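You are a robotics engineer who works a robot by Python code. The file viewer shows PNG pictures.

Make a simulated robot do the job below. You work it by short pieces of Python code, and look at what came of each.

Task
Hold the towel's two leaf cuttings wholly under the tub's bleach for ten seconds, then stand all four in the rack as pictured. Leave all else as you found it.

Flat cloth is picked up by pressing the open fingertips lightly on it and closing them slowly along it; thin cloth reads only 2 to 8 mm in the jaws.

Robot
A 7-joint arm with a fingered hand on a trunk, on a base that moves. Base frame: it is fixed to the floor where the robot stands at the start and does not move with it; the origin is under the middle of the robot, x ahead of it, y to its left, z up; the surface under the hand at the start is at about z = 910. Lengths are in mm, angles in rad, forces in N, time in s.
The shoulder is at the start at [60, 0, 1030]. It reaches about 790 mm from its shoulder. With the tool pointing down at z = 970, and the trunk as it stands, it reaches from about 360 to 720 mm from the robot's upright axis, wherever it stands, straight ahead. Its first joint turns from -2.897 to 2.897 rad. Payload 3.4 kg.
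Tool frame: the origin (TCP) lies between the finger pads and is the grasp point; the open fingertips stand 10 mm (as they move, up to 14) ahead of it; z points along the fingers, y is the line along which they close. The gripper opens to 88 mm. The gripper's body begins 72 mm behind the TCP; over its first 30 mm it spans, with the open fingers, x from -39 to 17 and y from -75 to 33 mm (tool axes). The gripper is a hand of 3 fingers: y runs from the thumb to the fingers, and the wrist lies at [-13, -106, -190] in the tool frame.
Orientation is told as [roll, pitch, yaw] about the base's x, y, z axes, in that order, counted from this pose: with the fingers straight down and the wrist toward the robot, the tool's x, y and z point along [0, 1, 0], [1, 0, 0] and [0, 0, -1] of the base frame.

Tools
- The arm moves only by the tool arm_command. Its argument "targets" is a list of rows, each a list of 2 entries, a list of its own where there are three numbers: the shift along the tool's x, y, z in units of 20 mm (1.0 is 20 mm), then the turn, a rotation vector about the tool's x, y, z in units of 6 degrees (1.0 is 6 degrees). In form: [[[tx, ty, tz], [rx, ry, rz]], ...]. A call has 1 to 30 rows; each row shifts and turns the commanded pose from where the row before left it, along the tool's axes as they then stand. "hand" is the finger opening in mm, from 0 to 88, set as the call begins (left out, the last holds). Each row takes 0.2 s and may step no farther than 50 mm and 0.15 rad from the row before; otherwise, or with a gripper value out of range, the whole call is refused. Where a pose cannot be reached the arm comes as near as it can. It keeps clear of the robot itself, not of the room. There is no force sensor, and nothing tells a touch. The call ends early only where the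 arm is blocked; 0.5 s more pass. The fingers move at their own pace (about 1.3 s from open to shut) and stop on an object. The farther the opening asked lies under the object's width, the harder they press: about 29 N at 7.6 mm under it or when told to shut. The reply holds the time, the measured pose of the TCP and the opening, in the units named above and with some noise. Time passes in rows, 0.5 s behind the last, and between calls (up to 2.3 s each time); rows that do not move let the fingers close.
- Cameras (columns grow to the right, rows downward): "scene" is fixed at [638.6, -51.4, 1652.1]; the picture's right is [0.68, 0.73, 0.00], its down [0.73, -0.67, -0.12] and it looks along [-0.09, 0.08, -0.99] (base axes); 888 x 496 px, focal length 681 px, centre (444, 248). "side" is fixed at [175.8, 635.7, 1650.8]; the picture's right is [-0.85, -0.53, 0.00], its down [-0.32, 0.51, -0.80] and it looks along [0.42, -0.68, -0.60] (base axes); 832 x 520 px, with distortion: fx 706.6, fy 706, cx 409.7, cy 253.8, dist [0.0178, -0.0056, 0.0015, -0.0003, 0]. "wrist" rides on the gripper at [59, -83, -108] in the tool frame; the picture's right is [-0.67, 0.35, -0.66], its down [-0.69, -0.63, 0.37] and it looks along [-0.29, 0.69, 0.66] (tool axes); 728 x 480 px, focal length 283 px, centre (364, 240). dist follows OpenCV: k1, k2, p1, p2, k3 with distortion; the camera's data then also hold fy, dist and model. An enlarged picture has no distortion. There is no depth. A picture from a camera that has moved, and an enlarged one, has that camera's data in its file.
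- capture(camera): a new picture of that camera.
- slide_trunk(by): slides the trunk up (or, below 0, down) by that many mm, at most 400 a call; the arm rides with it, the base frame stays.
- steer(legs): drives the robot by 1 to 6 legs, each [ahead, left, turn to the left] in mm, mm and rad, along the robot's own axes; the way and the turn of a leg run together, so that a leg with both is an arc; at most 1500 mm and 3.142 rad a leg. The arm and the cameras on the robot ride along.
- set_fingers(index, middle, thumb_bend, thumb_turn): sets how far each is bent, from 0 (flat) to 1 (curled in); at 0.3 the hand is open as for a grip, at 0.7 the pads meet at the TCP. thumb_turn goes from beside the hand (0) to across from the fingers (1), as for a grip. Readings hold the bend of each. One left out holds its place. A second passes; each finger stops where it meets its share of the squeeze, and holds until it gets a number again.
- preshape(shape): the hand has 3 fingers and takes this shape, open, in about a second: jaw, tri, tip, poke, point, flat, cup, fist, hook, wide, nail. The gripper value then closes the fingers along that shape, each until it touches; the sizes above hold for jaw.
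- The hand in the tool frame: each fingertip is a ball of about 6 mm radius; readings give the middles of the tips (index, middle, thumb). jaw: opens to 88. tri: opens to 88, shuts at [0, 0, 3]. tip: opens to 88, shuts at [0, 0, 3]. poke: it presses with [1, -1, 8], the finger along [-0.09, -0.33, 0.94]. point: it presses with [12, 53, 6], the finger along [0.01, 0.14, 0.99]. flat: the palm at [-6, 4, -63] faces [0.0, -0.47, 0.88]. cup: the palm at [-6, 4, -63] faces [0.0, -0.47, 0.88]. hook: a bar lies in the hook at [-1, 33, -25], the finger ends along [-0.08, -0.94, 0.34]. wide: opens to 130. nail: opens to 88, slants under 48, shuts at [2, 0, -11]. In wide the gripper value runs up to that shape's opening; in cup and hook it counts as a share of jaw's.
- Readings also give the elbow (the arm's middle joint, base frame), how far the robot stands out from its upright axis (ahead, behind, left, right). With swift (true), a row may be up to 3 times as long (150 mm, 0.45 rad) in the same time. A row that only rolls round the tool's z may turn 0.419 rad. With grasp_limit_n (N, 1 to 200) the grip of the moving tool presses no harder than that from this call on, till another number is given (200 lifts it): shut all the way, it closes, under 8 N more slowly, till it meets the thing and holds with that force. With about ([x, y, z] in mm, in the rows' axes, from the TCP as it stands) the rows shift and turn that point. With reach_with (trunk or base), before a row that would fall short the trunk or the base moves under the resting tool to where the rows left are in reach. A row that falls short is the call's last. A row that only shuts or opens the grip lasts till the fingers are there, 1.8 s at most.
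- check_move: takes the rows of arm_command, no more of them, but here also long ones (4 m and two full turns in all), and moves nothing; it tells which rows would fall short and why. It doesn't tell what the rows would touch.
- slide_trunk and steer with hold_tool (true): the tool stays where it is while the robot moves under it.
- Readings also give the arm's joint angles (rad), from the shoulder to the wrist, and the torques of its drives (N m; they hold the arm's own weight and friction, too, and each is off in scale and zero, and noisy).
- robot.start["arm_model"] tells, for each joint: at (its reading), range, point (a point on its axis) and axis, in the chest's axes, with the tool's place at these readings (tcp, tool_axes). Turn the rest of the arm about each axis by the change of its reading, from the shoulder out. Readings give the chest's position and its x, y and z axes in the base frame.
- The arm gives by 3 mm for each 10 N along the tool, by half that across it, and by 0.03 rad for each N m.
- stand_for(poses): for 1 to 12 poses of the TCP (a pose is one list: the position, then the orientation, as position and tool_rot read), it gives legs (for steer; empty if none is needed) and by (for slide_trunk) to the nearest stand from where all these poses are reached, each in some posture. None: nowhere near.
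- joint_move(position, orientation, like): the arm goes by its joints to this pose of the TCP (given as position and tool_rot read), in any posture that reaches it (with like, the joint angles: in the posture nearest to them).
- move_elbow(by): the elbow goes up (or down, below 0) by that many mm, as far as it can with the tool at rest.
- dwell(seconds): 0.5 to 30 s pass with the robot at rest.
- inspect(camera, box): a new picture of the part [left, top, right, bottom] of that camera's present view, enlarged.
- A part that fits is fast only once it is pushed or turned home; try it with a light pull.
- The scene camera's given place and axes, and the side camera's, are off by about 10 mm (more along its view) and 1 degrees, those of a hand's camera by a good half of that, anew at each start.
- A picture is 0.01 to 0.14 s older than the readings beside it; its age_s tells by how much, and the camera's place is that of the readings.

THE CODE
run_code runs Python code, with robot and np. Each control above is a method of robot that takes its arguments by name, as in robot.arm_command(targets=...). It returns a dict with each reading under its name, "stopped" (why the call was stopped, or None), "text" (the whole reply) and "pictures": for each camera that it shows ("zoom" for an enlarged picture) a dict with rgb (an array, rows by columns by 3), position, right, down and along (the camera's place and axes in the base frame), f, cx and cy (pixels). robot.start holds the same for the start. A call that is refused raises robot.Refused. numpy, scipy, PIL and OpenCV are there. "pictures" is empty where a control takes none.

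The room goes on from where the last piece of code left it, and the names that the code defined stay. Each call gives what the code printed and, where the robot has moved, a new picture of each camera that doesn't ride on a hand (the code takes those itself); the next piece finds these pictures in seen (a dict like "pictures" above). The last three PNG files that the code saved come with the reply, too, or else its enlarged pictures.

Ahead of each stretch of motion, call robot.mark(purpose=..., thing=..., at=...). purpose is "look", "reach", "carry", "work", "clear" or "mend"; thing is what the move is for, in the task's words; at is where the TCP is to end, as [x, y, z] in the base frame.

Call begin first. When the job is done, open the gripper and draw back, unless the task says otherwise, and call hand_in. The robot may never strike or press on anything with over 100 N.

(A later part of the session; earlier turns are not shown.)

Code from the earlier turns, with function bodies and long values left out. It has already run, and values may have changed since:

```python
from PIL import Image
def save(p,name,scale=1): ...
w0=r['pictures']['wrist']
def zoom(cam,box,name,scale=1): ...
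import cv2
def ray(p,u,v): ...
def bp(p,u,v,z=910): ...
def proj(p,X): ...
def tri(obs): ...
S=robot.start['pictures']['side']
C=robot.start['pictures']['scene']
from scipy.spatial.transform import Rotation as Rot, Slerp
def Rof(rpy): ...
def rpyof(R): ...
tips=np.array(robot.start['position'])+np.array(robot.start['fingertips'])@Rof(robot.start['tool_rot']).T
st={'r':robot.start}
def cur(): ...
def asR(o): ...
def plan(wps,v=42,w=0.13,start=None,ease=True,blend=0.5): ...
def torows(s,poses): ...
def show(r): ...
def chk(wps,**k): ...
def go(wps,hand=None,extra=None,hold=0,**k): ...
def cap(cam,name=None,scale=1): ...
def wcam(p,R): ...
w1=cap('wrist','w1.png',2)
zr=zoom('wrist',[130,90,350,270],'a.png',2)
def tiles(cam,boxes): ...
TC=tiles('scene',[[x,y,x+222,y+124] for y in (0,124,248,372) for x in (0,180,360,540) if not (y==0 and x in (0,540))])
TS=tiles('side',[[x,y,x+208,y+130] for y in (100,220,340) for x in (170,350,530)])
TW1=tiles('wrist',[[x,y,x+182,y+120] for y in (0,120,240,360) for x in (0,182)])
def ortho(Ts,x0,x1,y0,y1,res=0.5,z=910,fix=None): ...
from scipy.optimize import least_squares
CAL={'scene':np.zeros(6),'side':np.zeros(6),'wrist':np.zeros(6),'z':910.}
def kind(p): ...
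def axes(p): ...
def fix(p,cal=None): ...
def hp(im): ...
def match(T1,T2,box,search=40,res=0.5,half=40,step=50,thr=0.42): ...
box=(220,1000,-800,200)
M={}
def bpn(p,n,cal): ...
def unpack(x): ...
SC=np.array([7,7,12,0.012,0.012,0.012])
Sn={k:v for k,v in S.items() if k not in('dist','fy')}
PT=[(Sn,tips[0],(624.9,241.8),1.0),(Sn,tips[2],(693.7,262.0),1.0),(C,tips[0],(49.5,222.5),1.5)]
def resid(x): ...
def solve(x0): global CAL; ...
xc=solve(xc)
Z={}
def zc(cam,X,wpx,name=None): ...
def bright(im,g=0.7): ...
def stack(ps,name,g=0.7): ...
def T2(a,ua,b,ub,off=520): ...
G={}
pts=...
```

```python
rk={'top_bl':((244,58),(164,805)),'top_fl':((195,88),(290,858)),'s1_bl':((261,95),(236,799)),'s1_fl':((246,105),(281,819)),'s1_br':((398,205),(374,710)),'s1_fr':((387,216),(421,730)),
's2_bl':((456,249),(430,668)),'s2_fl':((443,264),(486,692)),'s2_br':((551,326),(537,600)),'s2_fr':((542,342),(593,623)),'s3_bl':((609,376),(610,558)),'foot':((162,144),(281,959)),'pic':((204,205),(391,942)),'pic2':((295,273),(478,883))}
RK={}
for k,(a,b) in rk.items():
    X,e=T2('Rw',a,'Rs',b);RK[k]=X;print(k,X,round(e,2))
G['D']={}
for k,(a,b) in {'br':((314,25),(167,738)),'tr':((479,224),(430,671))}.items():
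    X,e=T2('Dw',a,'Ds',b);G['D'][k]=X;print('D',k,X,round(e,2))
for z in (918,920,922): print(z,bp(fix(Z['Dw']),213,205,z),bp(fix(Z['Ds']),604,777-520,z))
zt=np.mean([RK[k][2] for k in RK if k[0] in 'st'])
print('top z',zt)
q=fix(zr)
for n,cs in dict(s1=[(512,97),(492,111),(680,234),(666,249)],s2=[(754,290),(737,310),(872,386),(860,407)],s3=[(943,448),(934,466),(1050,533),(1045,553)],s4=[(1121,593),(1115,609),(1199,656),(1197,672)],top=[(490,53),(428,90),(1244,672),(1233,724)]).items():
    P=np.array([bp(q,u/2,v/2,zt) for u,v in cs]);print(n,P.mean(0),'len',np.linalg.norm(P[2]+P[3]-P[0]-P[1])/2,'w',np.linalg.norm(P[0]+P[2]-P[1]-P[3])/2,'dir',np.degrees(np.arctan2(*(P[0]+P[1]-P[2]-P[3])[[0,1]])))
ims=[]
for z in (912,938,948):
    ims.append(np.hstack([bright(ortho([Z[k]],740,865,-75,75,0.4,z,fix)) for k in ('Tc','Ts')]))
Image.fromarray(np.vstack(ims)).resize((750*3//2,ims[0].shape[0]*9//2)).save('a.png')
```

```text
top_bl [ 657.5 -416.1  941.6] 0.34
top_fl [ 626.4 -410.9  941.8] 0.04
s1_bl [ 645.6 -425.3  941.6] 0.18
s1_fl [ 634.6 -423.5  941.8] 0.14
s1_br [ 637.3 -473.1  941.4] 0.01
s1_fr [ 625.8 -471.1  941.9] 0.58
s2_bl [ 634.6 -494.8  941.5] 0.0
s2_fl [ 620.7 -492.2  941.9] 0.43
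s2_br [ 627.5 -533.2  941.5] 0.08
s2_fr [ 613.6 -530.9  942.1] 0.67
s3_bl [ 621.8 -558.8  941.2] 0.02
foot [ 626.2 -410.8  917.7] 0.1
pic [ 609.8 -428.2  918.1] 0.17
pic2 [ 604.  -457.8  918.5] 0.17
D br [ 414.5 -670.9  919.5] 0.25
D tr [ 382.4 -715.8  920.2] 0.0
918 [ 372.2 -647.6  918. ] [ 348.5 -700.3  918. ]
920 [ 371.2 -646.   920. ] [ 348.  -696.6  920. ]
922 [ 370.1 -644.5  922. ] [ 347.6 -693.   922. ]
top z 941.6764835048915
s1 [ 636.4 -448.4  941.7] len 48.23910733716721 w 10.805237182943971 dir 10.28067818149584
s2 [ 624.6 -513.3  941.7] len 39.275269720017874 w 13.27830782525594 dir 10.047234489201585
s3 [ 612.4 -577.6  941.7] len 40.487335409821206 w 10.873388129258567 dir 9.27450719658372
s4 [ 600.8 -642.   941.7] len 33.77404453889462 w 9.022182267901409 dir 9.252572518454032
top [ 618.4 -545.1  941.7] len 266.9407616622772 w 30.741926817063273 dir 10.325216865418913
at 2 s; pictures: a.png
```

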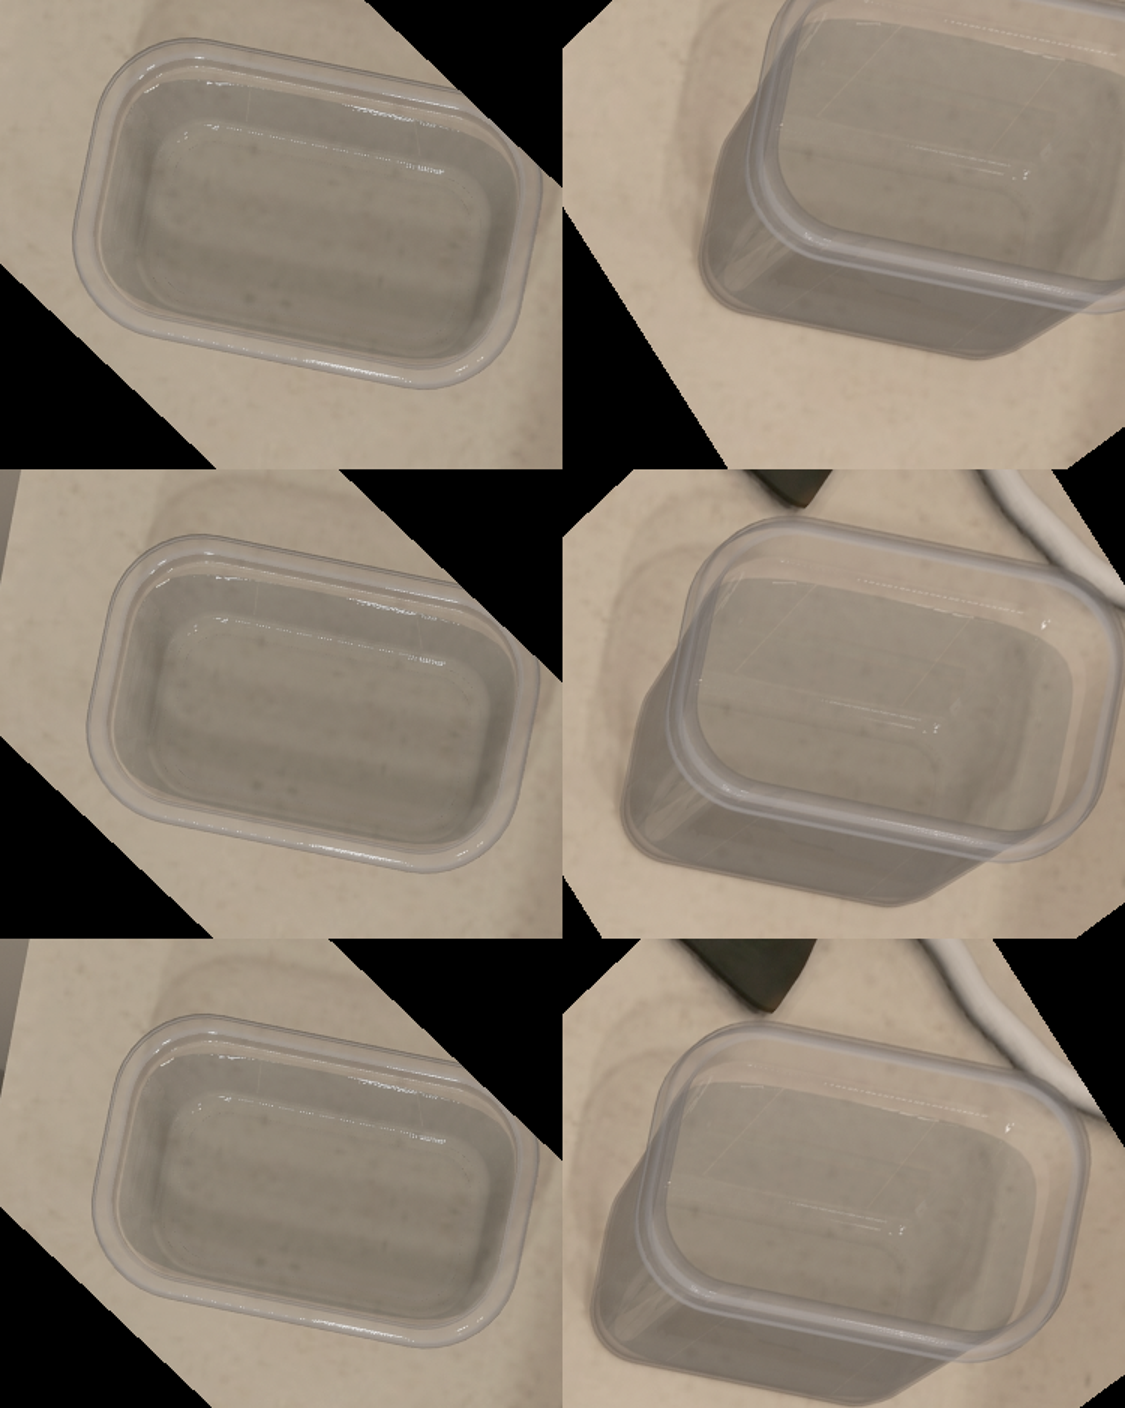

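```python
g=G['D'];G['D']={'tl':g['br'],'bl':g['tr'],'tr':np.array([371.3,-646.2,919.7]),'br':np.array([348,-696.6,920.])}
TH=np.radians(-10.3);U=np.array([np.cos(TH),np.sin(TH),0]);V=np.array([-np.sin(TH),np.cos(TH),0]);ZZ=np.array([0,0,1.])
def view(ps,c,e1,e2,w,h,res=0.2,grid=10,g=0.8):
    a=np.arange(-w/2,w/2,res);b=np.arange(h/2,-h/2,-res)
    X=np.array(c,float)+a[None,:,None]*np.array(e1)+b[:,None,None]*np.array(e2)
    out=np.zeros(X.shape,np.uint8)
    for p in ps:
        p=fix(p);d=X-p['position'];zz=d@p['along']
        u=(p['cx']+p['f']*(d@p['right'])/zz).astype(np.float32);v=(p['cy']+p['f']*(d@p['down'])/zz).astype(np.float32)
        H,W=p['rgb'].shape[:2];m=(zz>0)&(u>0)&(v>0)&(u<W-1)&(v<H-1)
        im=cv2.remap(p['rgb'],u-0.5,v-0.5,cv2.INTER_CUBIC);out[m]=im[m]
    out=bright(out,g).copy()
    if grid:
        for x in np.arange(-(w//2//grid)*grid,w/2,grid):
            for y in np.arange(-(h//2//grid)*grid,h/2,grid):
                cv2.circle(out,(int(round((x+w/2)/res)),int(round((h/2-y)/res))),2 if (x or y) else 3,(255,0,0) if (x==0 or y==0) else (0,80,255),-1)
    return out
Z['Tc2']=zc('scene',(812,-6,930),250)
ims=[]
for z in (950,938,911):
    ims.append(np.hstack([view([Z[k] for k in ks],(801.5,-8,z),-V,U,140,96,0.2) for ks in (('Tc2','Tc'),('Ts',))]))
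Image.fromarray(np.vstack(ims)).save('a.png')
```

```text
at 2 s; pictures: a.png
```

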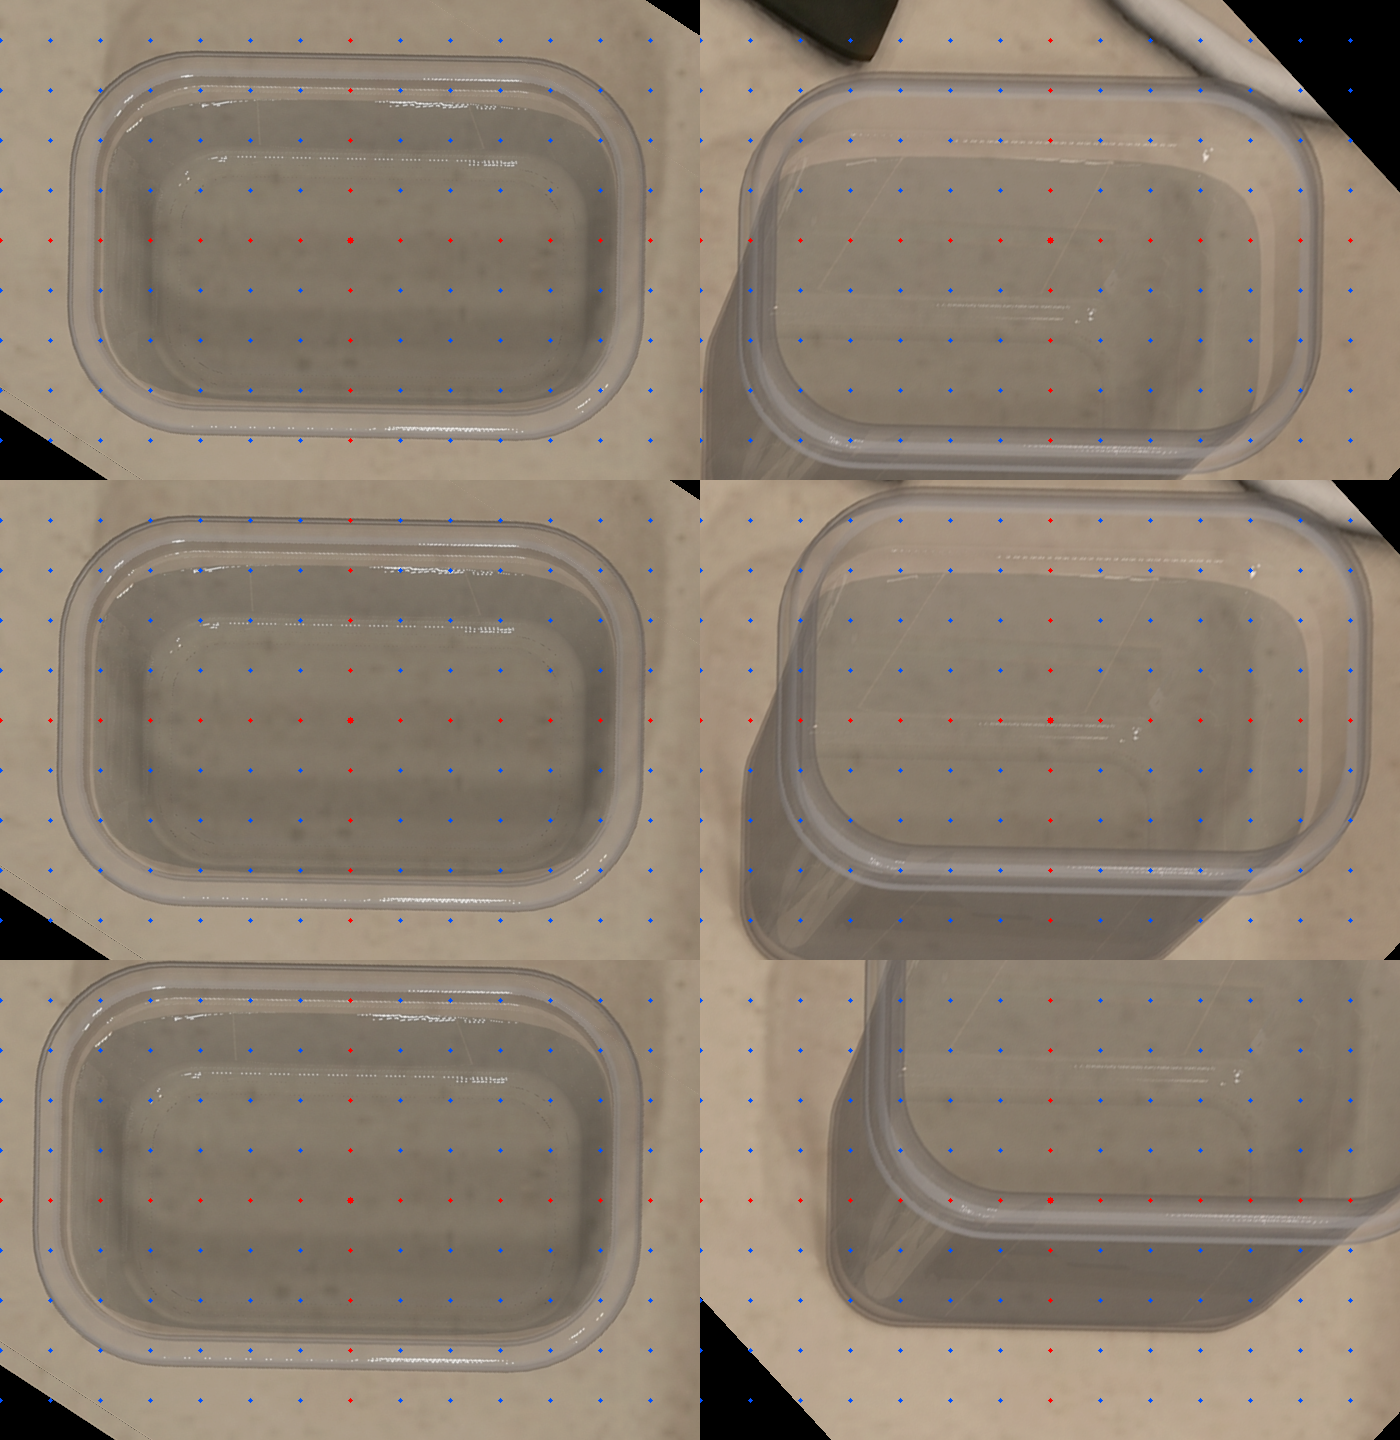

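```python
Cf=fix(C);Sf=fix(Sn)
O=bp(Cf,414,18);O[2]=0
print('corner',O,bp(Cf,726,488),bp(Cf,60,237))
def uv(X): d=np.array(X)-O;return np.array([d@U,d@V,X[2]])
def xy(u,v,z): return O+u*U+v*V+z*ZZ
for n,g in G.items(): print(n,{k:uv(x).round(1).tolist() for k,x in g.items()})
print('tub',uv((800.8,-9.2,944)),'slots',[uv(x) for x in [(636,-448.2,941.7),(624.2,-513,941.7),(612.2,-577.5,941.7),(600.6,-642,941.7)]])
print('wall floor',[uv(bp(Cf,u,v,0)) for u,v in [(585,5),(690,150),(762,252),(640,335)]])
for z in (250,300,350): print('bin',z,[uv(bp(Cf,u,v,z)) for u,v in [(470,85),(545,40),(585,105),(510,153)]])
for z in (200,250,300): print('base',z,[bp(Cf,u,v,z) for u,v in [(124,80),(183,158),(350,54),(300,0)]])
print('bag',[uv(bp(Cf,u,v,z)) for u,v,z in [(600,95,0),(650,165,0),(675,14,330),(743,105,330)]])
for yaw in (-0.9,-0.6,-0.3,0):
  for pit in (0,-0.2,-0.4):
    print(yaw,pit,robot.stand_for(poses=[[910,3,920,0,pit,yaw]])['text'].replace('\n',' '),'|',robot.stand_for(poses=[[801,-9,925,0,pit,yaw]])['text'].replace('\n',' '))
z=zoom('scene',[400,0,800,330],'a.png',1.5);Image.fromarray(bright(z['rgb'],0.5)).resize((1332,744)).save('a.png')
z=zoom('side',[420,280,832,520],'b.png',1.5);Image.fromarray(bright(z['rgb'],0.6)).resize((1248,780)).save('b.png')
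```

```text
corner [389.3 163.2   0. ] [995.   49.8 910. ] [ 307.1 -287.9  910. ]
A {'bl': [83.7, -64.9, 920.1], 'br': [95.7, -95.8, 920.2], 'tl': [139.4, -39.0, 919.9], 'tr': [154.3, -77.5, 920.2]}
B {'bl': [305.0, -99.2, 919.8], 'br': [317.2, -126.5, 917.2], 'tl': [348.0, -76.2, 924.3], 'tr': [360.2, -124.7, 918.3], 'root': [301.7, -112.4, 911.5]}
C {'bl': [514.0, -84.8, 911.9], 'br': [544.2, -96.4, 917.3], 'tl': [557.1, -25.9, 913.5], 'tr': [560.4, -30.0, 915.2]}
D {'tl': [173.9, -816.2, 919.5], 'bl': [150.4, -866.1, 920.2], 'tr': [127.0, -799.6, 919.7], 'br': [113.1, -853.4, 920.0]}
tub [435.7 -96.1 944. ] slots [array([ 352. , -557.5,  941.7]), array([ 352. , -623.3,  941.7]), array([ 351.7, -689. ,  941.7]), array([ 351.9, -754.5,  941.7])]
wall floor [array([-155.8,  583.3,    0. ]), array([296.2, 591.6,   0. ]), array([601.1, 593.3,   0. ]), array([602.9, 226.8,   0. ])]
bin 250 [array([-73.9, 164.9, 250. ]), array([-69.6, 354.2, 250. ]), array([ 94.9, 345.7, 250. ]), array([ 94.7, 154.7, 250. ])]
bin 300 [array([-60.7, 153.2, 300. ]), array([-56.6, 335.7, 300. ]), array([102. , 327.6, 300. ]), array([101.8, 143.3, 300. ])]
bin 350 [array([-47.6, 141.5, 350. ]), array([-43.6, 317.3, 350. ]), array([109.2, 309.4, 350. ]), array([108.9, 132. , 350. ])]
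base 200 [array([-189.8, -191. ,  200. ]), array([  28.5, -212. ,  200. ]), array([103.6, 208.2, 200. ]), array([-63.2, 211.4, 200. ])]
base 250 [array([-160.9, -186.2,  250. ]), array([  49.9, -206.5,  250. ]), array([122.4, 199.3, 250. ]), array([-38.6, 202.4, 250. ])]
base 300 [array([-132. , -181.3,  300. ]), array([  71.3, -200.9,  300. ]), array([141.3, 190.4, 300. ]), array([-14.1, 193.3, 300. ])]
bag [array([ 58.4, 482.6,   0. ]), array([273. , 486.1,   0. ]), array([ 49.1, 577.5, 330. ]), array([278.8, 583.4, 330. ])]
-0.9 0 legs: None by: None | legs: None by: None
-0.9 -0.2 legs: None by: None | legs: None by: None
-0.9 -0.4 legs: None by: None | legs: None by: None
-0.6 0 legs: None by: None | legs: None by: None
-0.6 -0.2 legs: None by: None | legs: [[75.0, 75.0, 0.0]] by: 0.0
-0.6 -0.4 legs: None by: None | legs: [[75.0, 75.0, 0.0]] by: 0.0
-0.3 0 legs: None by: None | legs: None by: None
-0.3 -0.2 legs: None by: None | legs: [[75.0, 0.0, 0.0]] by: 0.0
-0.3 -0.4 legs: None by: None | legs: [[75.0, 0.0, 0.0]] by: 0.0
0 0 legs: None by: None | legs: None by: None
0 -0.2 legs: None by: None | legs: [[75.0, 0.0, 0.0]] by: 0.0
0 -0.4 legs: None by: None | legs: [[75.0, 0.0, 0.0]] by: 0.0
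at 2 s; pictures: scene, side, a.png, b.png
```

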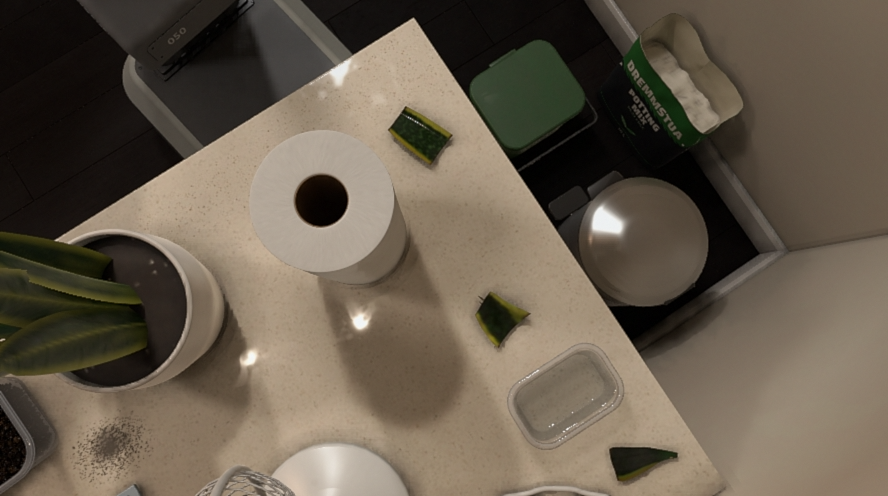

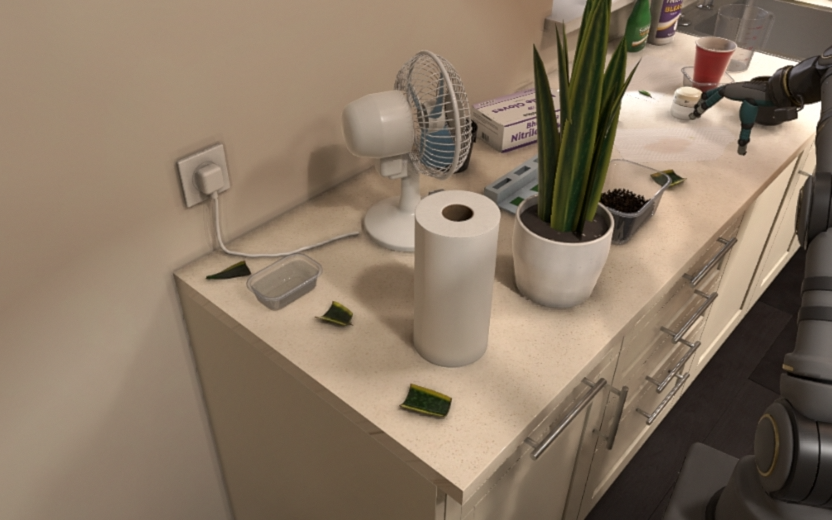

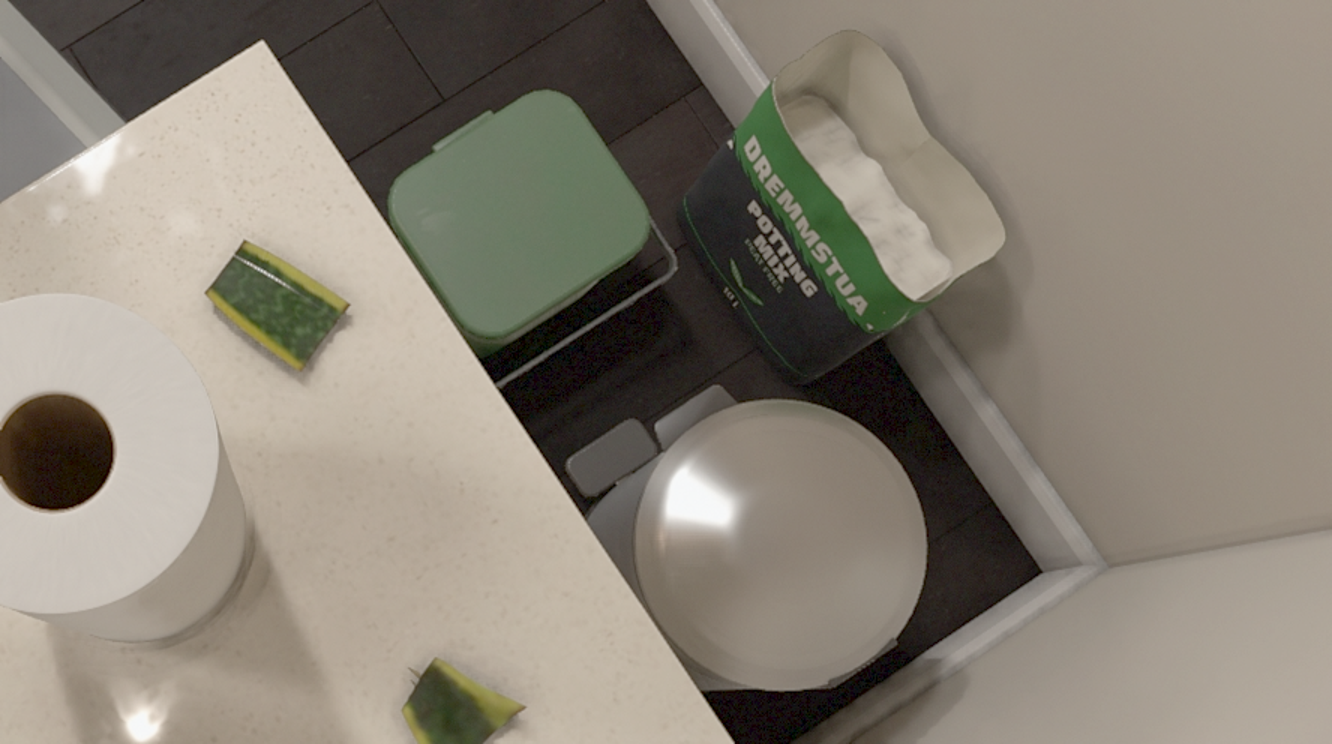

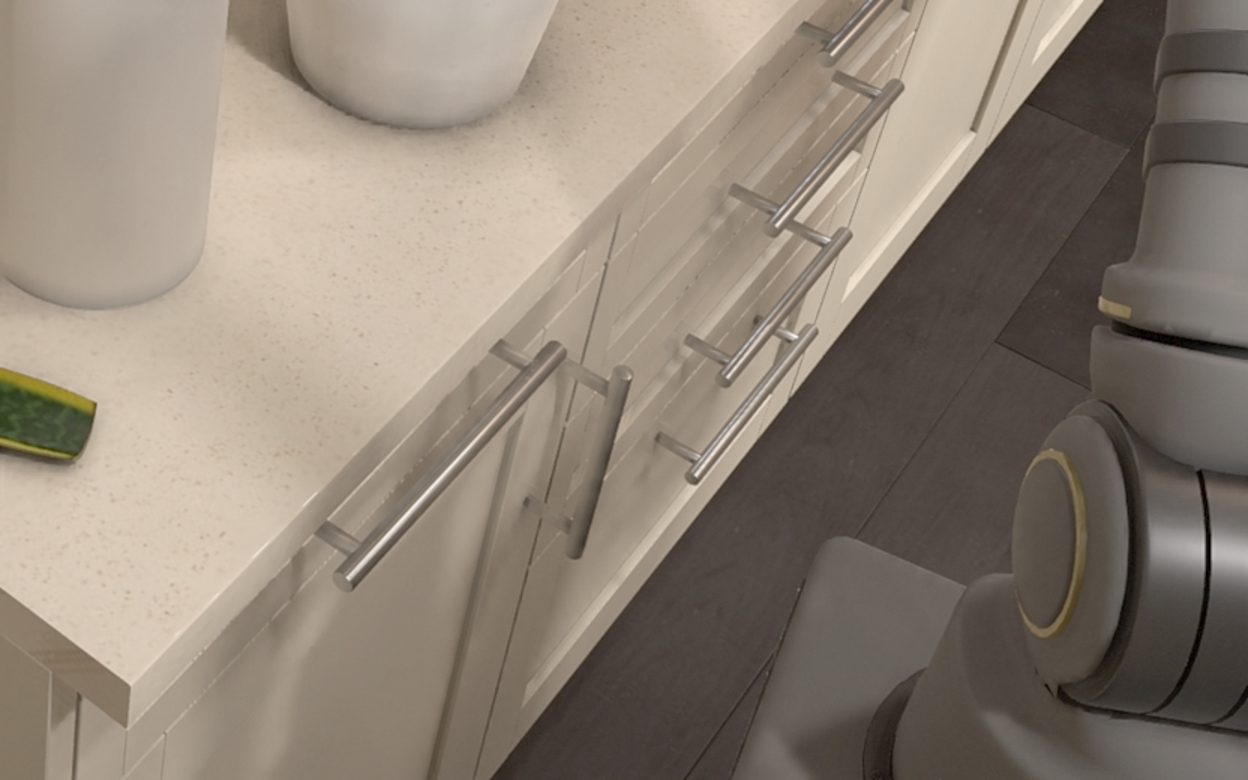

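```python
zb=fix(z);w0f=fix(w0);w1f=fix(w1)
for n,a,b in [('h1 left',(345,578),(88,300)),('h1 right',(553,350),(372,608)),('h1 foot',(322,530),(183,320)),('door h top',(623,373),(448,770)),('door h bot',(575,552),(385,777))]:
    X,e=tri([(zb,a[0]/1.5,a[1]/1.5),(w0f,b[0]/2,b[1]/2)]);print(n,uv(X),np.round(e,1))
def hit_u(p,u,v,u0):
    o,d=ray(p,u,v);t=(u0-(o-O)@U)/(d@U);return uv(o+t*d)
print('drawer handles',[hit_u(zb,a/1.5,b/1.5,-12) for a,b in [(828,58),(775,228),(725,380),(693,477),(810,330)]])
print('door bottom',[hit_u(zb,a/1.5,b/1.5,20) for a,b in [(495,775),(790,400)]])
print('base corner in wrist',[bp(w0f,u/2,v/2,zz) for u,v in [(145,790),(0,682),(50,950)] for zz in (100,200,300)])
X,e=tri([(Cf,321,200),(Sf,458,212)]);print('roll top',uv(X),e,[np.linalg.norm(bp(Cf,u,v,X[2])-X) for u,v in [(249,200),(394,200)]])
for zz in (1035,1045,1055):
    out=[]
    for p,pts_ in ((Cf,[(197,310),(125,231),(118,392),(60,378),(75,239)]),(Sf,[(516,215),(614,222),(565,243),(540,238),(595,238)])):
        P=np.array([uv(bp(p,u,v,zz))[:2] for u,v in pts_]);A_=np.c_[2*P,np.ones(len(P))];s=np.linalg.lstsq(A_,(P**2).sum(1),rcond=None)[0];out.append((s[:2],np.sqrt(s[2]+s[:2]@s[:2]).round(1)))
    print('pot',zz,out)
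for zz in (955,965,975):
    print('soil tub',zz,'wrist',[uv(bp(w1f,u/2,v/2,zz))[:2] for u,v in [(163,430),(310,298),(610,490),(560,635)]],'side',[uv(bp(Sf,u,v,zz))[:2] for u,v in [(668,178),(620,160),(632,213)]])
print('gloves',tri([(w1f,597/2,342/2),(Sf,505,151)]),uv(bp(w1f,597/2,342/2)),uv(bp(w1f,731/2,490/2)),'blackpot',uv(bp(w1f,500/2,255/2)))
a=zoom('side',[330,30,680,250],'a.png',1.6)
b=zoom('scene',[0,200,420,496],'b.png',1.5)
```

```text
h1 left [   0.4 -171.4  806.7] [0.4 0.4]
h1 right [   1.3 -364.7  806.7] [0.4 0.4]
h1 foot [  26.4 -189.8  803.2] [0.4 0.4]
door h top [   0.4 -479.9  696. ] [0.4 0.4]
door h bot [  -0.3 -481.2  529.6] [0.6 0.6]
drawer handles [array([ -12. , -648.3,  839.3]), array([ -12. , -652.7,  697.6]), array([ -12. , -650.9,  558.3]), array([ -12. , -649.4,  460.2]), array([ -12. , -834.4,  462. ])]
door bottom [array([  20. , -509.5,  226.1]), array([  20. , -997.3,  223.3])]
base corner in wrist [array([ 222. , -173.5,  100. ]), array([ 222.2, -175. ,  200. ]), array([ 222.5, -176.5,  300. ]), array([241.1,  19.6, 100. ]), array([239.6,  -0.3, 200. ]), array([238. , -20.2, 300. ]), array([  81.1, -225.4,  100. ]), array([  94.7, -222. ,  200. ]), array([ 108.4, -218.5,  300. ])]
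roll top [ 173.6 -188.1 1138.5] [np.float64(0.040074562698748775), np.float64(0.040074562698699516)] [np.float64(54.59651800379182), np.float64(55.59053679597971)]
pot 1035 [(array([ 132.9, -402.2]), np.float64(73.6)), (array([ 142.9, -417.2]), np.float64(74.7))]
pot 1045 [(array([ 135.5, -398.3]), np.float64(72.4)), (array([ 135.9, -403.5]), np.float64(73.5))]
pot 1055 [(array([ 138.1, -394.4]), np.float64(71.2)), (array([ 128.9, -389.8]), np.float64(72.3))]
soil tub 955 wrist [array([ 115.5, -554.7]), array([ 221.9, -546.8]), array([ 234.2, -737.7]), array([ 117.4, -732.8])] side [array([ 120., -768.]), array([ 220.9, -767.8]), array([ 112.8, -613.2])]
soil tub 965 wrist [array([ 108.6, -557.2]), array([ 210.7, -549.6]), array([ 222.4, -732.6]), array([ 110.4, -727.9])] side [array([ 114.2, -750.8]), array([ 213.5, -750.6]), array([ 107. , -598.2])]
soil tub 975 wrist [array([ 101.8, -559.7]), array([ 199.4, -552.5]), array([ 210.6, -727.5]), array([ 103.5, -723. ])] side [array([ 108.3, -733.6]), array([ 206.2, -733.4]), array([ 101.2, -583.3])]
gloves (array([ 703.3, -606.3,  917.2]), [np.float64(0.09031633885882344), np.float64(0.09031633885877839)]) [ 459.2 -703.2  910. ] [ 401.2 -897.6  910. ] blackpot [ 466.5 -590.8  910. ]
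at 2 s; pictures: a.png, b.png
```

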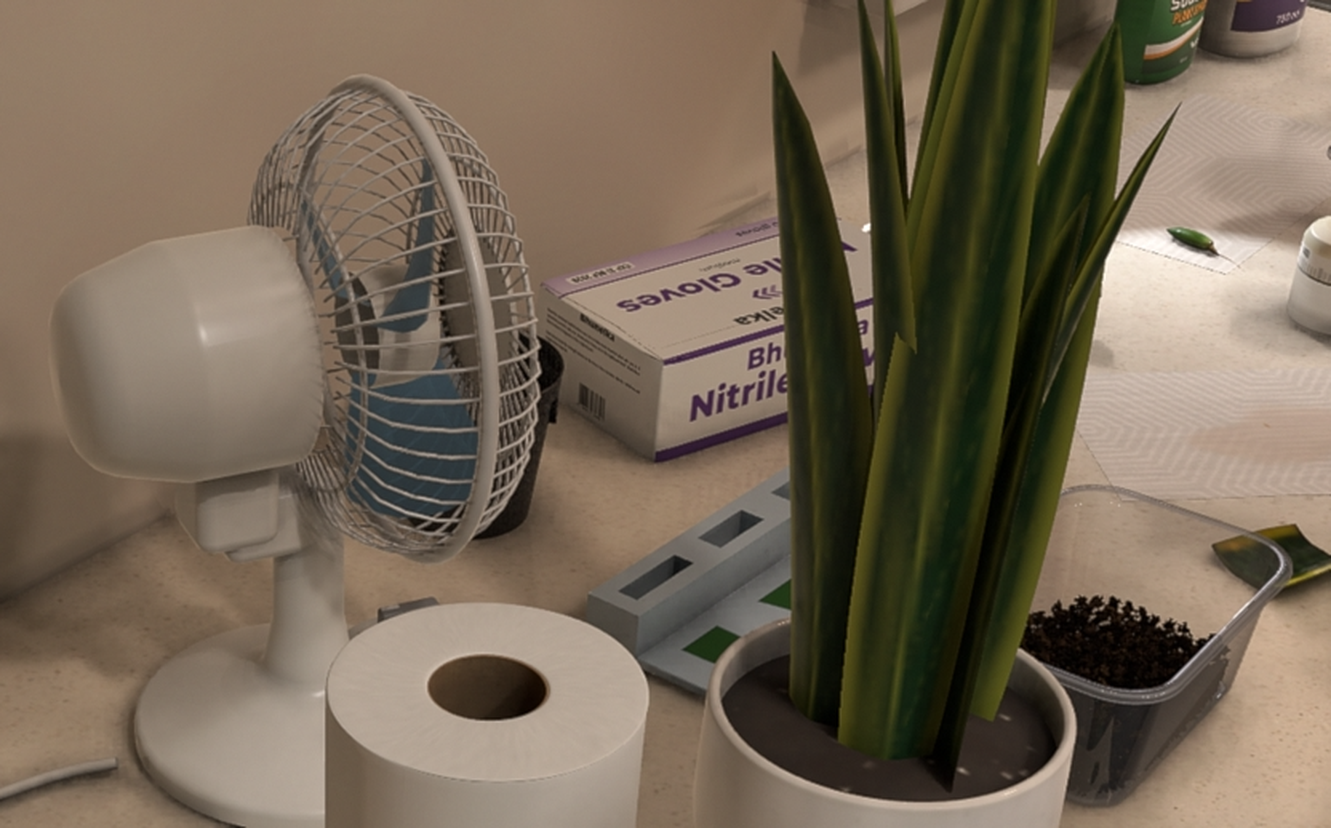

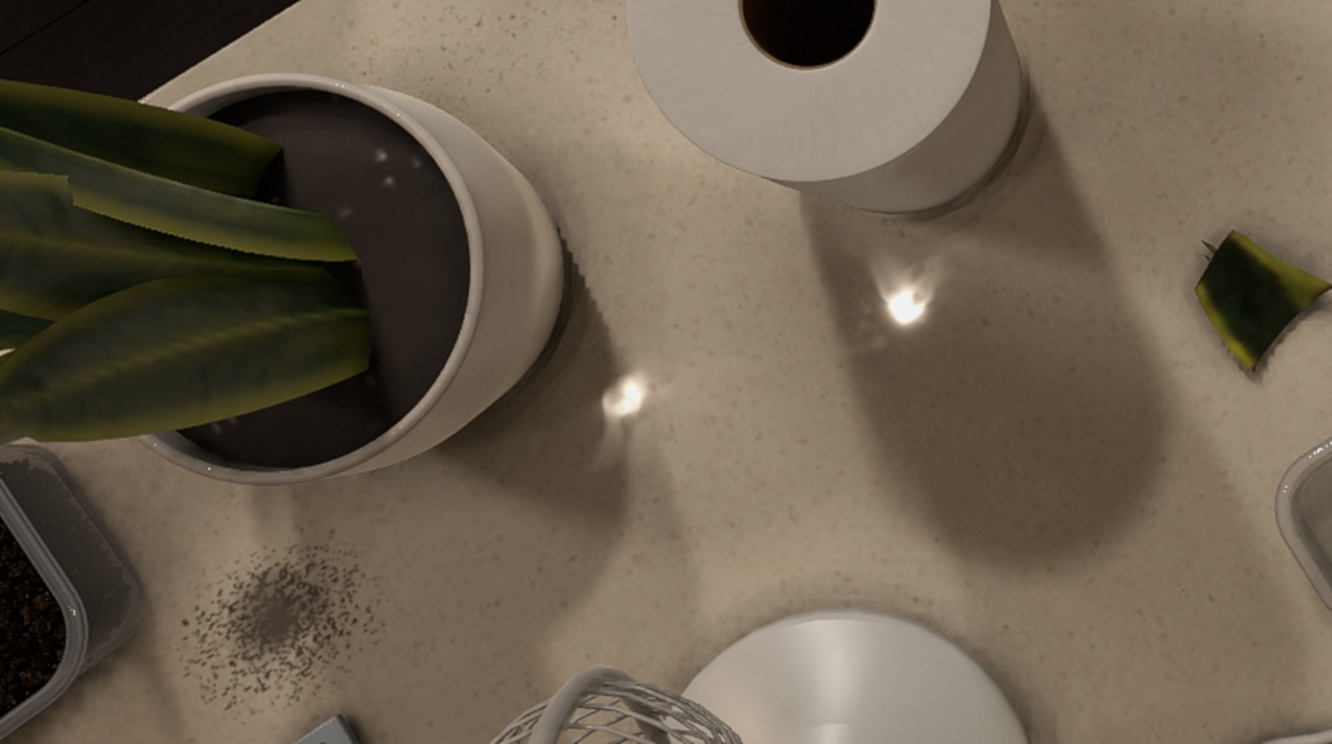

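```python
AM=robot.start['arm_model'];q_at=np.array(AM['at']);AP=np.array(AM['point'],float);AX=np.array(AM['axis'],float);AX/=np.linalg.norm(AX,axis=1)[:,None]
QR=np.array(AM['range']);TCP0=np.array(AM['tcp'],float);TA0=np.array(AM['tool_axes'],float).T
def fk(q):
    R=np.eye(3);t=np.zeros(3);pts=[]
    for i in range(7):
        pts.append(R@AP[i]+t);Ri=Rot.from_rotvec(AX[i]*(q[i]-q_at[i])).as_matrix();t=R@(AP[i]-Ri@AP[i])+t;R=R@Ri
    return R@TCP0+t,R@TA0,np.array(pts)
def chest(stand):
    u,v,z=stand[:3];h=TH+(stand[3] if len(stand)>3 else 0);return xy(u,v,z),Rot.from_euler('z',h).as_matrix()
def chest_now():
    r=st['r'];return np.array(r['chest position'],float),np.array(r['chest axes'],float).T
def ik(p,R,ch,q0,q3=None,wq=0.3):
    c,Rc_=ch;pl=Rc_.T@(np.array(p)-c);Rl=Rc_.T@R
    def f(q):
        a,b,_=fk(q);r=[a-pl,200*Rot.from_matrix(b.T@Rl).as_rotvec(),wq*(q-q0)]
        if q3 is not None: r.append([3*(q[2]-q3)])
        return np.concatenate(r)
    s=least_squares(f,np.clip(q0,QR[:,0]+1e-3,QR[:,1]-1e-3),bounds=(QR[:,0],QR[:,1]));return s.x,np.linalg.norm(s.fun[:6])
def Rc(psi,b=0,pit=0):
    R=Rof([0,0,TH+np.radians(psi)]);return R@Rot.from_euler('y',b,degrees=True).as_matrix()@Rot.from_euler('x',-pit,degrees=True).as_matrix()
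HS=[((-13,-106,-190),48),((-13,-85,-162),42),((-13,-64,-134),40),((-12,-45,-110),30),((-10,-15,-92),27),((-10,15,-78),24),((66,-93,-118),26),((0,-42,-65),17),((0,-42,-40),13),((-2,42,-50),17),((-2,42,-28),16)]
def cyl(X,c,r,z1):
    a=np.hypot(X[0]-c[0],X[1]-c[1])-r;b=X[2]-z1;return max(a,b) if min(a,b)<0 else np.hypot(a,b)
def boxd(X,lo,hi):
    d=np.maximum(np.array(lo)-X,X-np.array(hi));return np.linalg.norm(np.maximum(d,0))+min(d.max(),0)
OBS={'roll':lambda X:cyl(X,(173.6,-188),55,1139),'pot':lambda X:cyl(X,(136,-397),72,1048),'leaves':lambda X:cyl(X,(136,-397),55+max(0,X[2]-1050)*0.1,1480),
'soil':lambda X:boxd(X,(98,-727,910),(207,-556,981)),'counter':lambda X:boxd(X,(0,-2500,0),(620,0,910)),'wall':lambda X:615-X[0],
'fan':lambda X:min(boxd(X,(325,-440,1040),(535,-330,1260)),boxd(X,(380,-340,1090),(480,-230,1200)),cyl(X,(430,-360),85,950)),'gloves':lambda X:boxd(X,(405,-930,910),(590,-700,985)),
'tub':lambda X:boxd(X,(397,-154,910),(475,-38,945)),'rack':lambda X:boxd(X,(336,-790,910),(368,-522,942))}
def clear(q,ch,thr=30,skip=()):
    c,Rc_=ch;p,R,pts=fk(q);p=c+Rc_@p;R=Rc_@R;pts=c+pts@Rc_.T
    sp=[(pts[1]+(pts[3]-pts[1])*t,52,'upper') for t in np.linspace(0.2,1,6)]+[(pts[3]+(pts[5]-pts[3])*t,46,'fore') for t in np.linspace(0,1,9)]+[(p+R@np.array(a,float),r,'hand%d'%i) for i,(a,r) in enumerate(HS)]
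    out={}
    for n,f in OBS.items():
        if n in skip: continue
        d,w=min((f(uv(x))-r,w) for x,r,w in sp)
        if d<thr: out[n]=(int(d),w)
    return out,uv(pts[3]).round(),uv(pts[5]).round()
def test(name,p,R,stand,q0=None,q3=-0.2):
    ch=chest(stand) if stand is not None else chest_now()
    q,e=ik(p,R,ch,np.array(st['r']['joint angles']) if q0 is None else q0,q3);print(name,'err %.1f'%e,np.round(q,2).tolist(),*clear(q,ch));return q
print(Rc(0,20)[:,2],Rc(0,0,20)[:,2])
print('model check',fk(np.array(st['r']['joint angles']))[0]+chest_now()[0],st['r']['position'])
L=(-230,-112,1100)
q=test('D pick',xy(154,-839,922),Rc(-110,10),(-262,-330,1030))
q=test('dip',xy(445,-96,928),Rc(-90,18),L,q)
qa=test('A pick',xy(115,-60,922),Rc(21,0),L,np.array([0,0,0,1.8,0,1,0]))
test('A pick',xy(115,-60,922),Rc(21,10),L,qa)
qb=test('B pick',xy(335,-107,922),Rc(-74,12),L,q)
for q3 in (0,-0.6,-1.0):
  test('C pick',xy(528,-66,922),Rc(-18,0,14),L,qb,q3);test('C dip',xy(436,-96,925),Rc(-25,0,14),L,qb,q3)
```

```text
[ 0.1  0.3 -0.9] [ 0.3 -0.1 -0.9]
model check [ 302.  -530.1 1110.8] [302.3, -528.7, 1110.2]
D pick err 0.0 [0.73, 0.88, -0.22, 1.03, -0.43, 0.84, 1.37] {'counter': (23, 'hand10')} [ -41. -483. 1171.] [ 148. -724. 1107.]
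dip err 0.0 [-0.3, 1.17, -0.2, 0.74, -0.56, 1.18, 2.11] {'counter': (28, 'hand10'), 'tub': (-6, 'hand10')} [  74.  -44. 1172.] [ 374.   10. 1105.]
A pick err 29.6 [-0.3, -0.02, -0.29, 2.57, 1.2, 0.24, -1.51] {'roll': (25, 'hand2'), 'counter': (21, 'hand10')} [-139. -113. 1361.] [  63. -111. 1123.]
A pick err 20.1 [-0.12, 0.03, -0.26, 2.57, 1.37, 0.46, -1.72] {'roll': (10, 'hand2'), 'counter': (21, 'hand10')} [-127. -116. 1360.] [  61. -146. 1112.]
B pick err 0.0 [-0.37, 0.65, -0.2, 1.67, -0.79, 0.76, 2.16] {'counter': (22, 'hand10')} [   4.  -51. 1288.] [ 256.  -19. 1105.]
C pick err 0.0 [-0.14, 1.21, 0.0, 0.73, -0.8, 0.5, 1.03] {'roll': (23, 'fore'), 'counter': (27, 'hand8'), 'tub': (-5, 'hand8')} [  84.  -76. 1160.] [ 383.  -32. 1081.]
C dip err 0.0 [-0.15, 0.8, -0.01, 1.47, -1.42, 0.44, 1.8] {'tub': (-2, 'hand8')} [  39.  -81. 1257.] [ 296.  -45. 1084.]
C pick err 0.0 [-0.35, 1.27, -0.57, 0.73, 0.04, 0.44, 0.67] {'counter': (27, 'hand8'), 'tub': (-5, 'hand8')} [  78.  -40. 1151.] [ 383.  -32. 1081.]
C dip err 0.0 [-0.55, 0.89, -0.57, 1.47, -0.69, 0.21, 1.39] {'tub': (-2, 'hand8')} [  28.  -13. 1242.] [ 296.  -45. 1084.]
C pick err 0.0 [-0.47, 1.37, -0.96, 0.73, 0.65, 0.48, 0.4] {'counter': (27, 'hand8'), 'tub': (-5, 'hand8')} [  75.  -21. 1133.] [ 383.  -32. 1081.]
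C dip err 0.0 [-0.74, 1.03, -0.89, 1.47, 0.48, 0.19, 0.44] {'tub': (-2, 'hand8')} [  22.   26. 1216.] [ 296.  -45. 1084.]
at 2 s; pictures: none, as the robot has not moved
```

```python
def drive_legs(targets):
    x,y,h=st['r']['robot x, y, heading'];legs=[]
    for u,v,dh in targets:
        P=xy(u,v,0);th=TH+dh-h;d=Rot.from_euler('z',-h).apply([P[0]-x,P[1]-y,0])
        a=Rot.from_euler('z',-th/2).apply(d)/np.sinc(th/2/np.pi);legs.append([float(a[0]),float(a[1]),float(th)]);x,y,h=P[0],P[1],TH+dh
    return legs
def drive(targets,**k):
    legs=drive_legs(targets);print(np.round(legs,3).tolist());r=robot.steer(legs=legs,**k);st['r']=r;show(r)
    x,y,h=r['robot x, y, heading'];print('base uv',uv((x,y,0)),'dh',round(h-TH,4),r['stands out']);return r
robot.mark(purpose='reach',thing='square leaf cutting',at=xy(154,-839,922).tolist())
r=drive([(-265,-330,0)])
w2=cap('wrist','w2.png',2)
```

```text
[[80.007, -107.356, -0.177]]
t 4.0 pos [271.9, -692.0, 1111.1] rot [0.004, -0.251, -0.576] gap 87.6 stopped None 
 q [1.21, 0.667, -0.321, 0.864, 1.007, 1.22, -1.178] elbow [155.0, -310.1, 1213.0] base [69.9, -116.4, -0.178] trunk [-503.0, 87.0]
base uv [-264.3 -332.2    0. ] dh 0.0018 [358.0, 275.0, 275.0, 568.0]
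at 4 s; pictures: scene, side, w2.png
```

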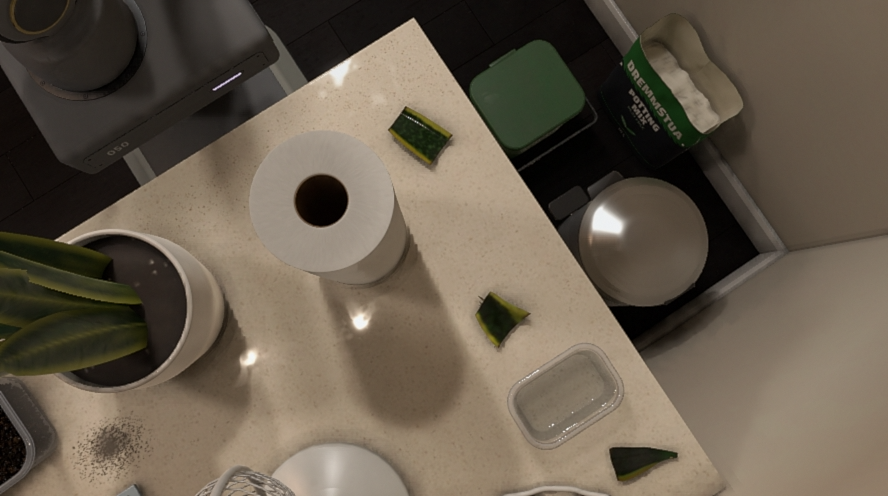

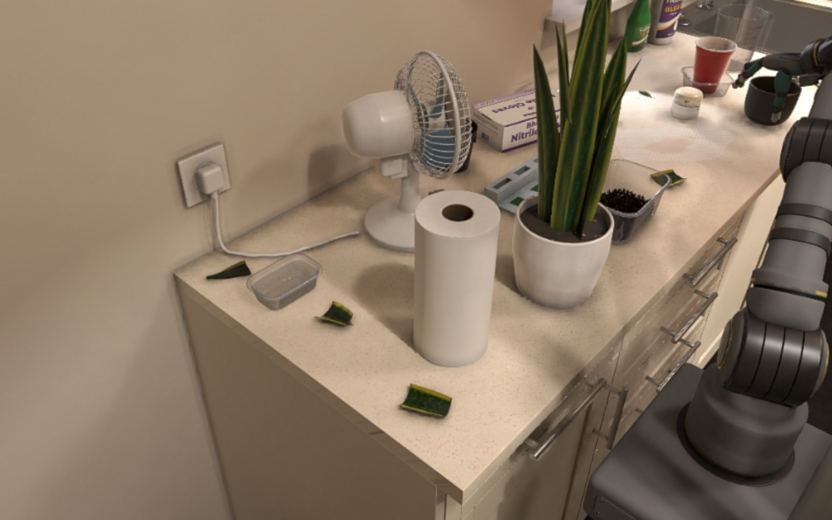

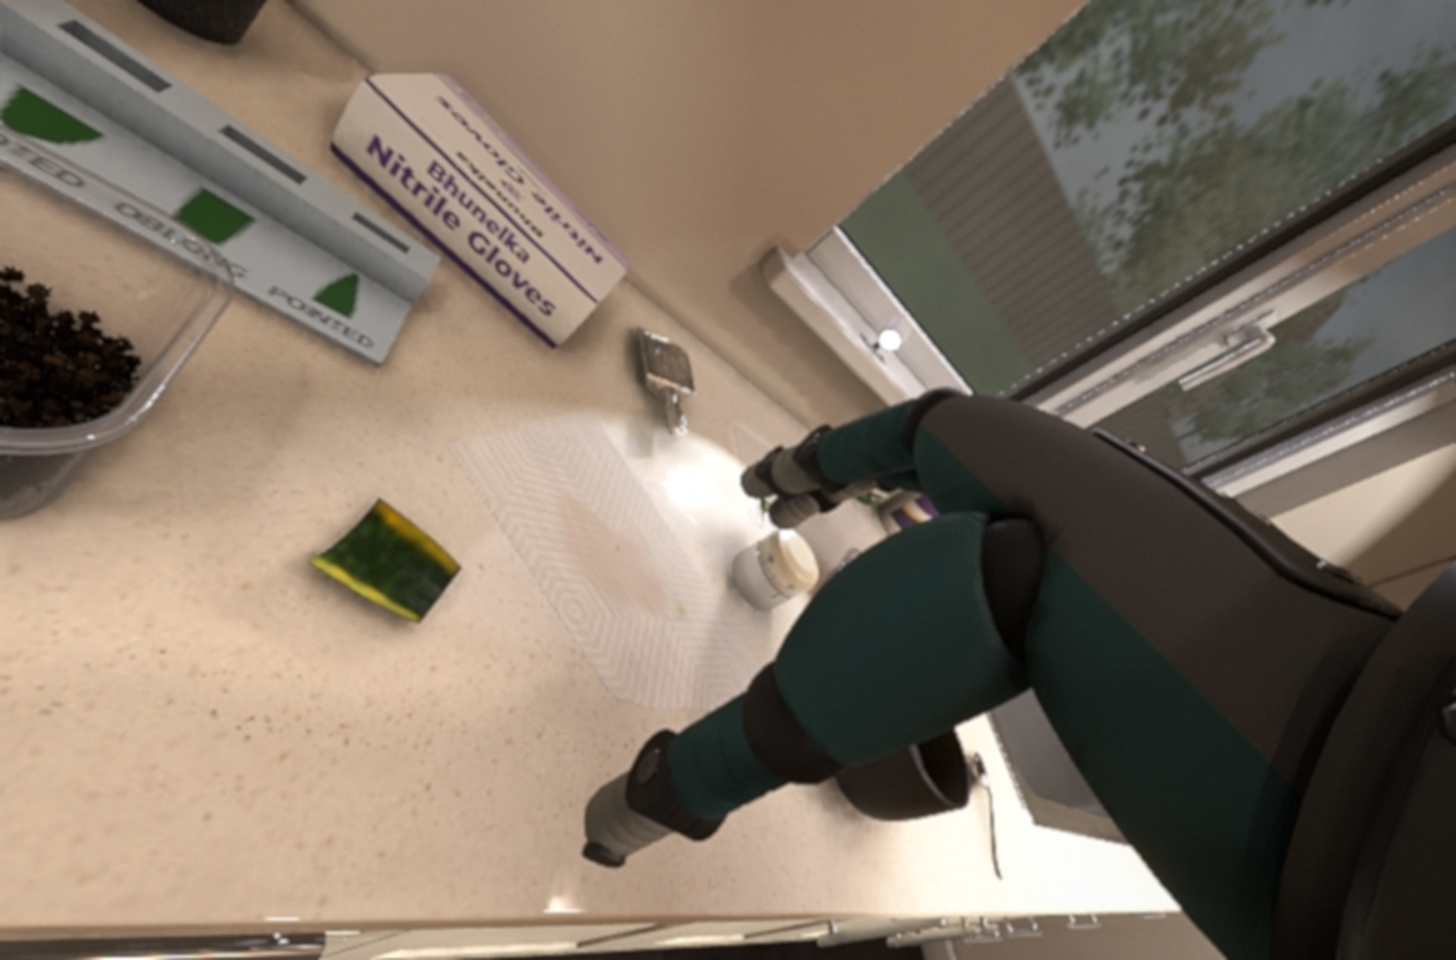

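```python
TW2=tiles('wrist',[[x,y,x+182,y+120] for y in (0,120,240,360) for x in (0,182)])
M['sw2']=match(TS,TW2,(200,800,-1000,-400),search=8);M['w12']=match(TW1,TW2,(200,800,-1000,-400),search=8)
for n in ('sw2','w12'):
    o=M[n]['raw'];print(n,len(o),np.median(o[:,2:4]-o[:,:2],0),np.std(o[:,2:4]-o[:,:2],0))
Z['Dw2']=zc('wrist',(379,-683,915),120)
a=zc('scene',(250,-100,800),330,'Pc');b=zc('side',(230,-100,800),300,'Ps')
stack([a,b],'a.png',0.55);stack([Z['Dw2'],zc('wrist',(608,-610,940),170,'Rw2')],'b.png')
```

```text
sw2 103 [ 1.  -0.6] [0.7 0.5]
w12 30 [ 1.1 -1. ] [0.7 1.4]
at 4 s; pictures: a.png, b.png
```

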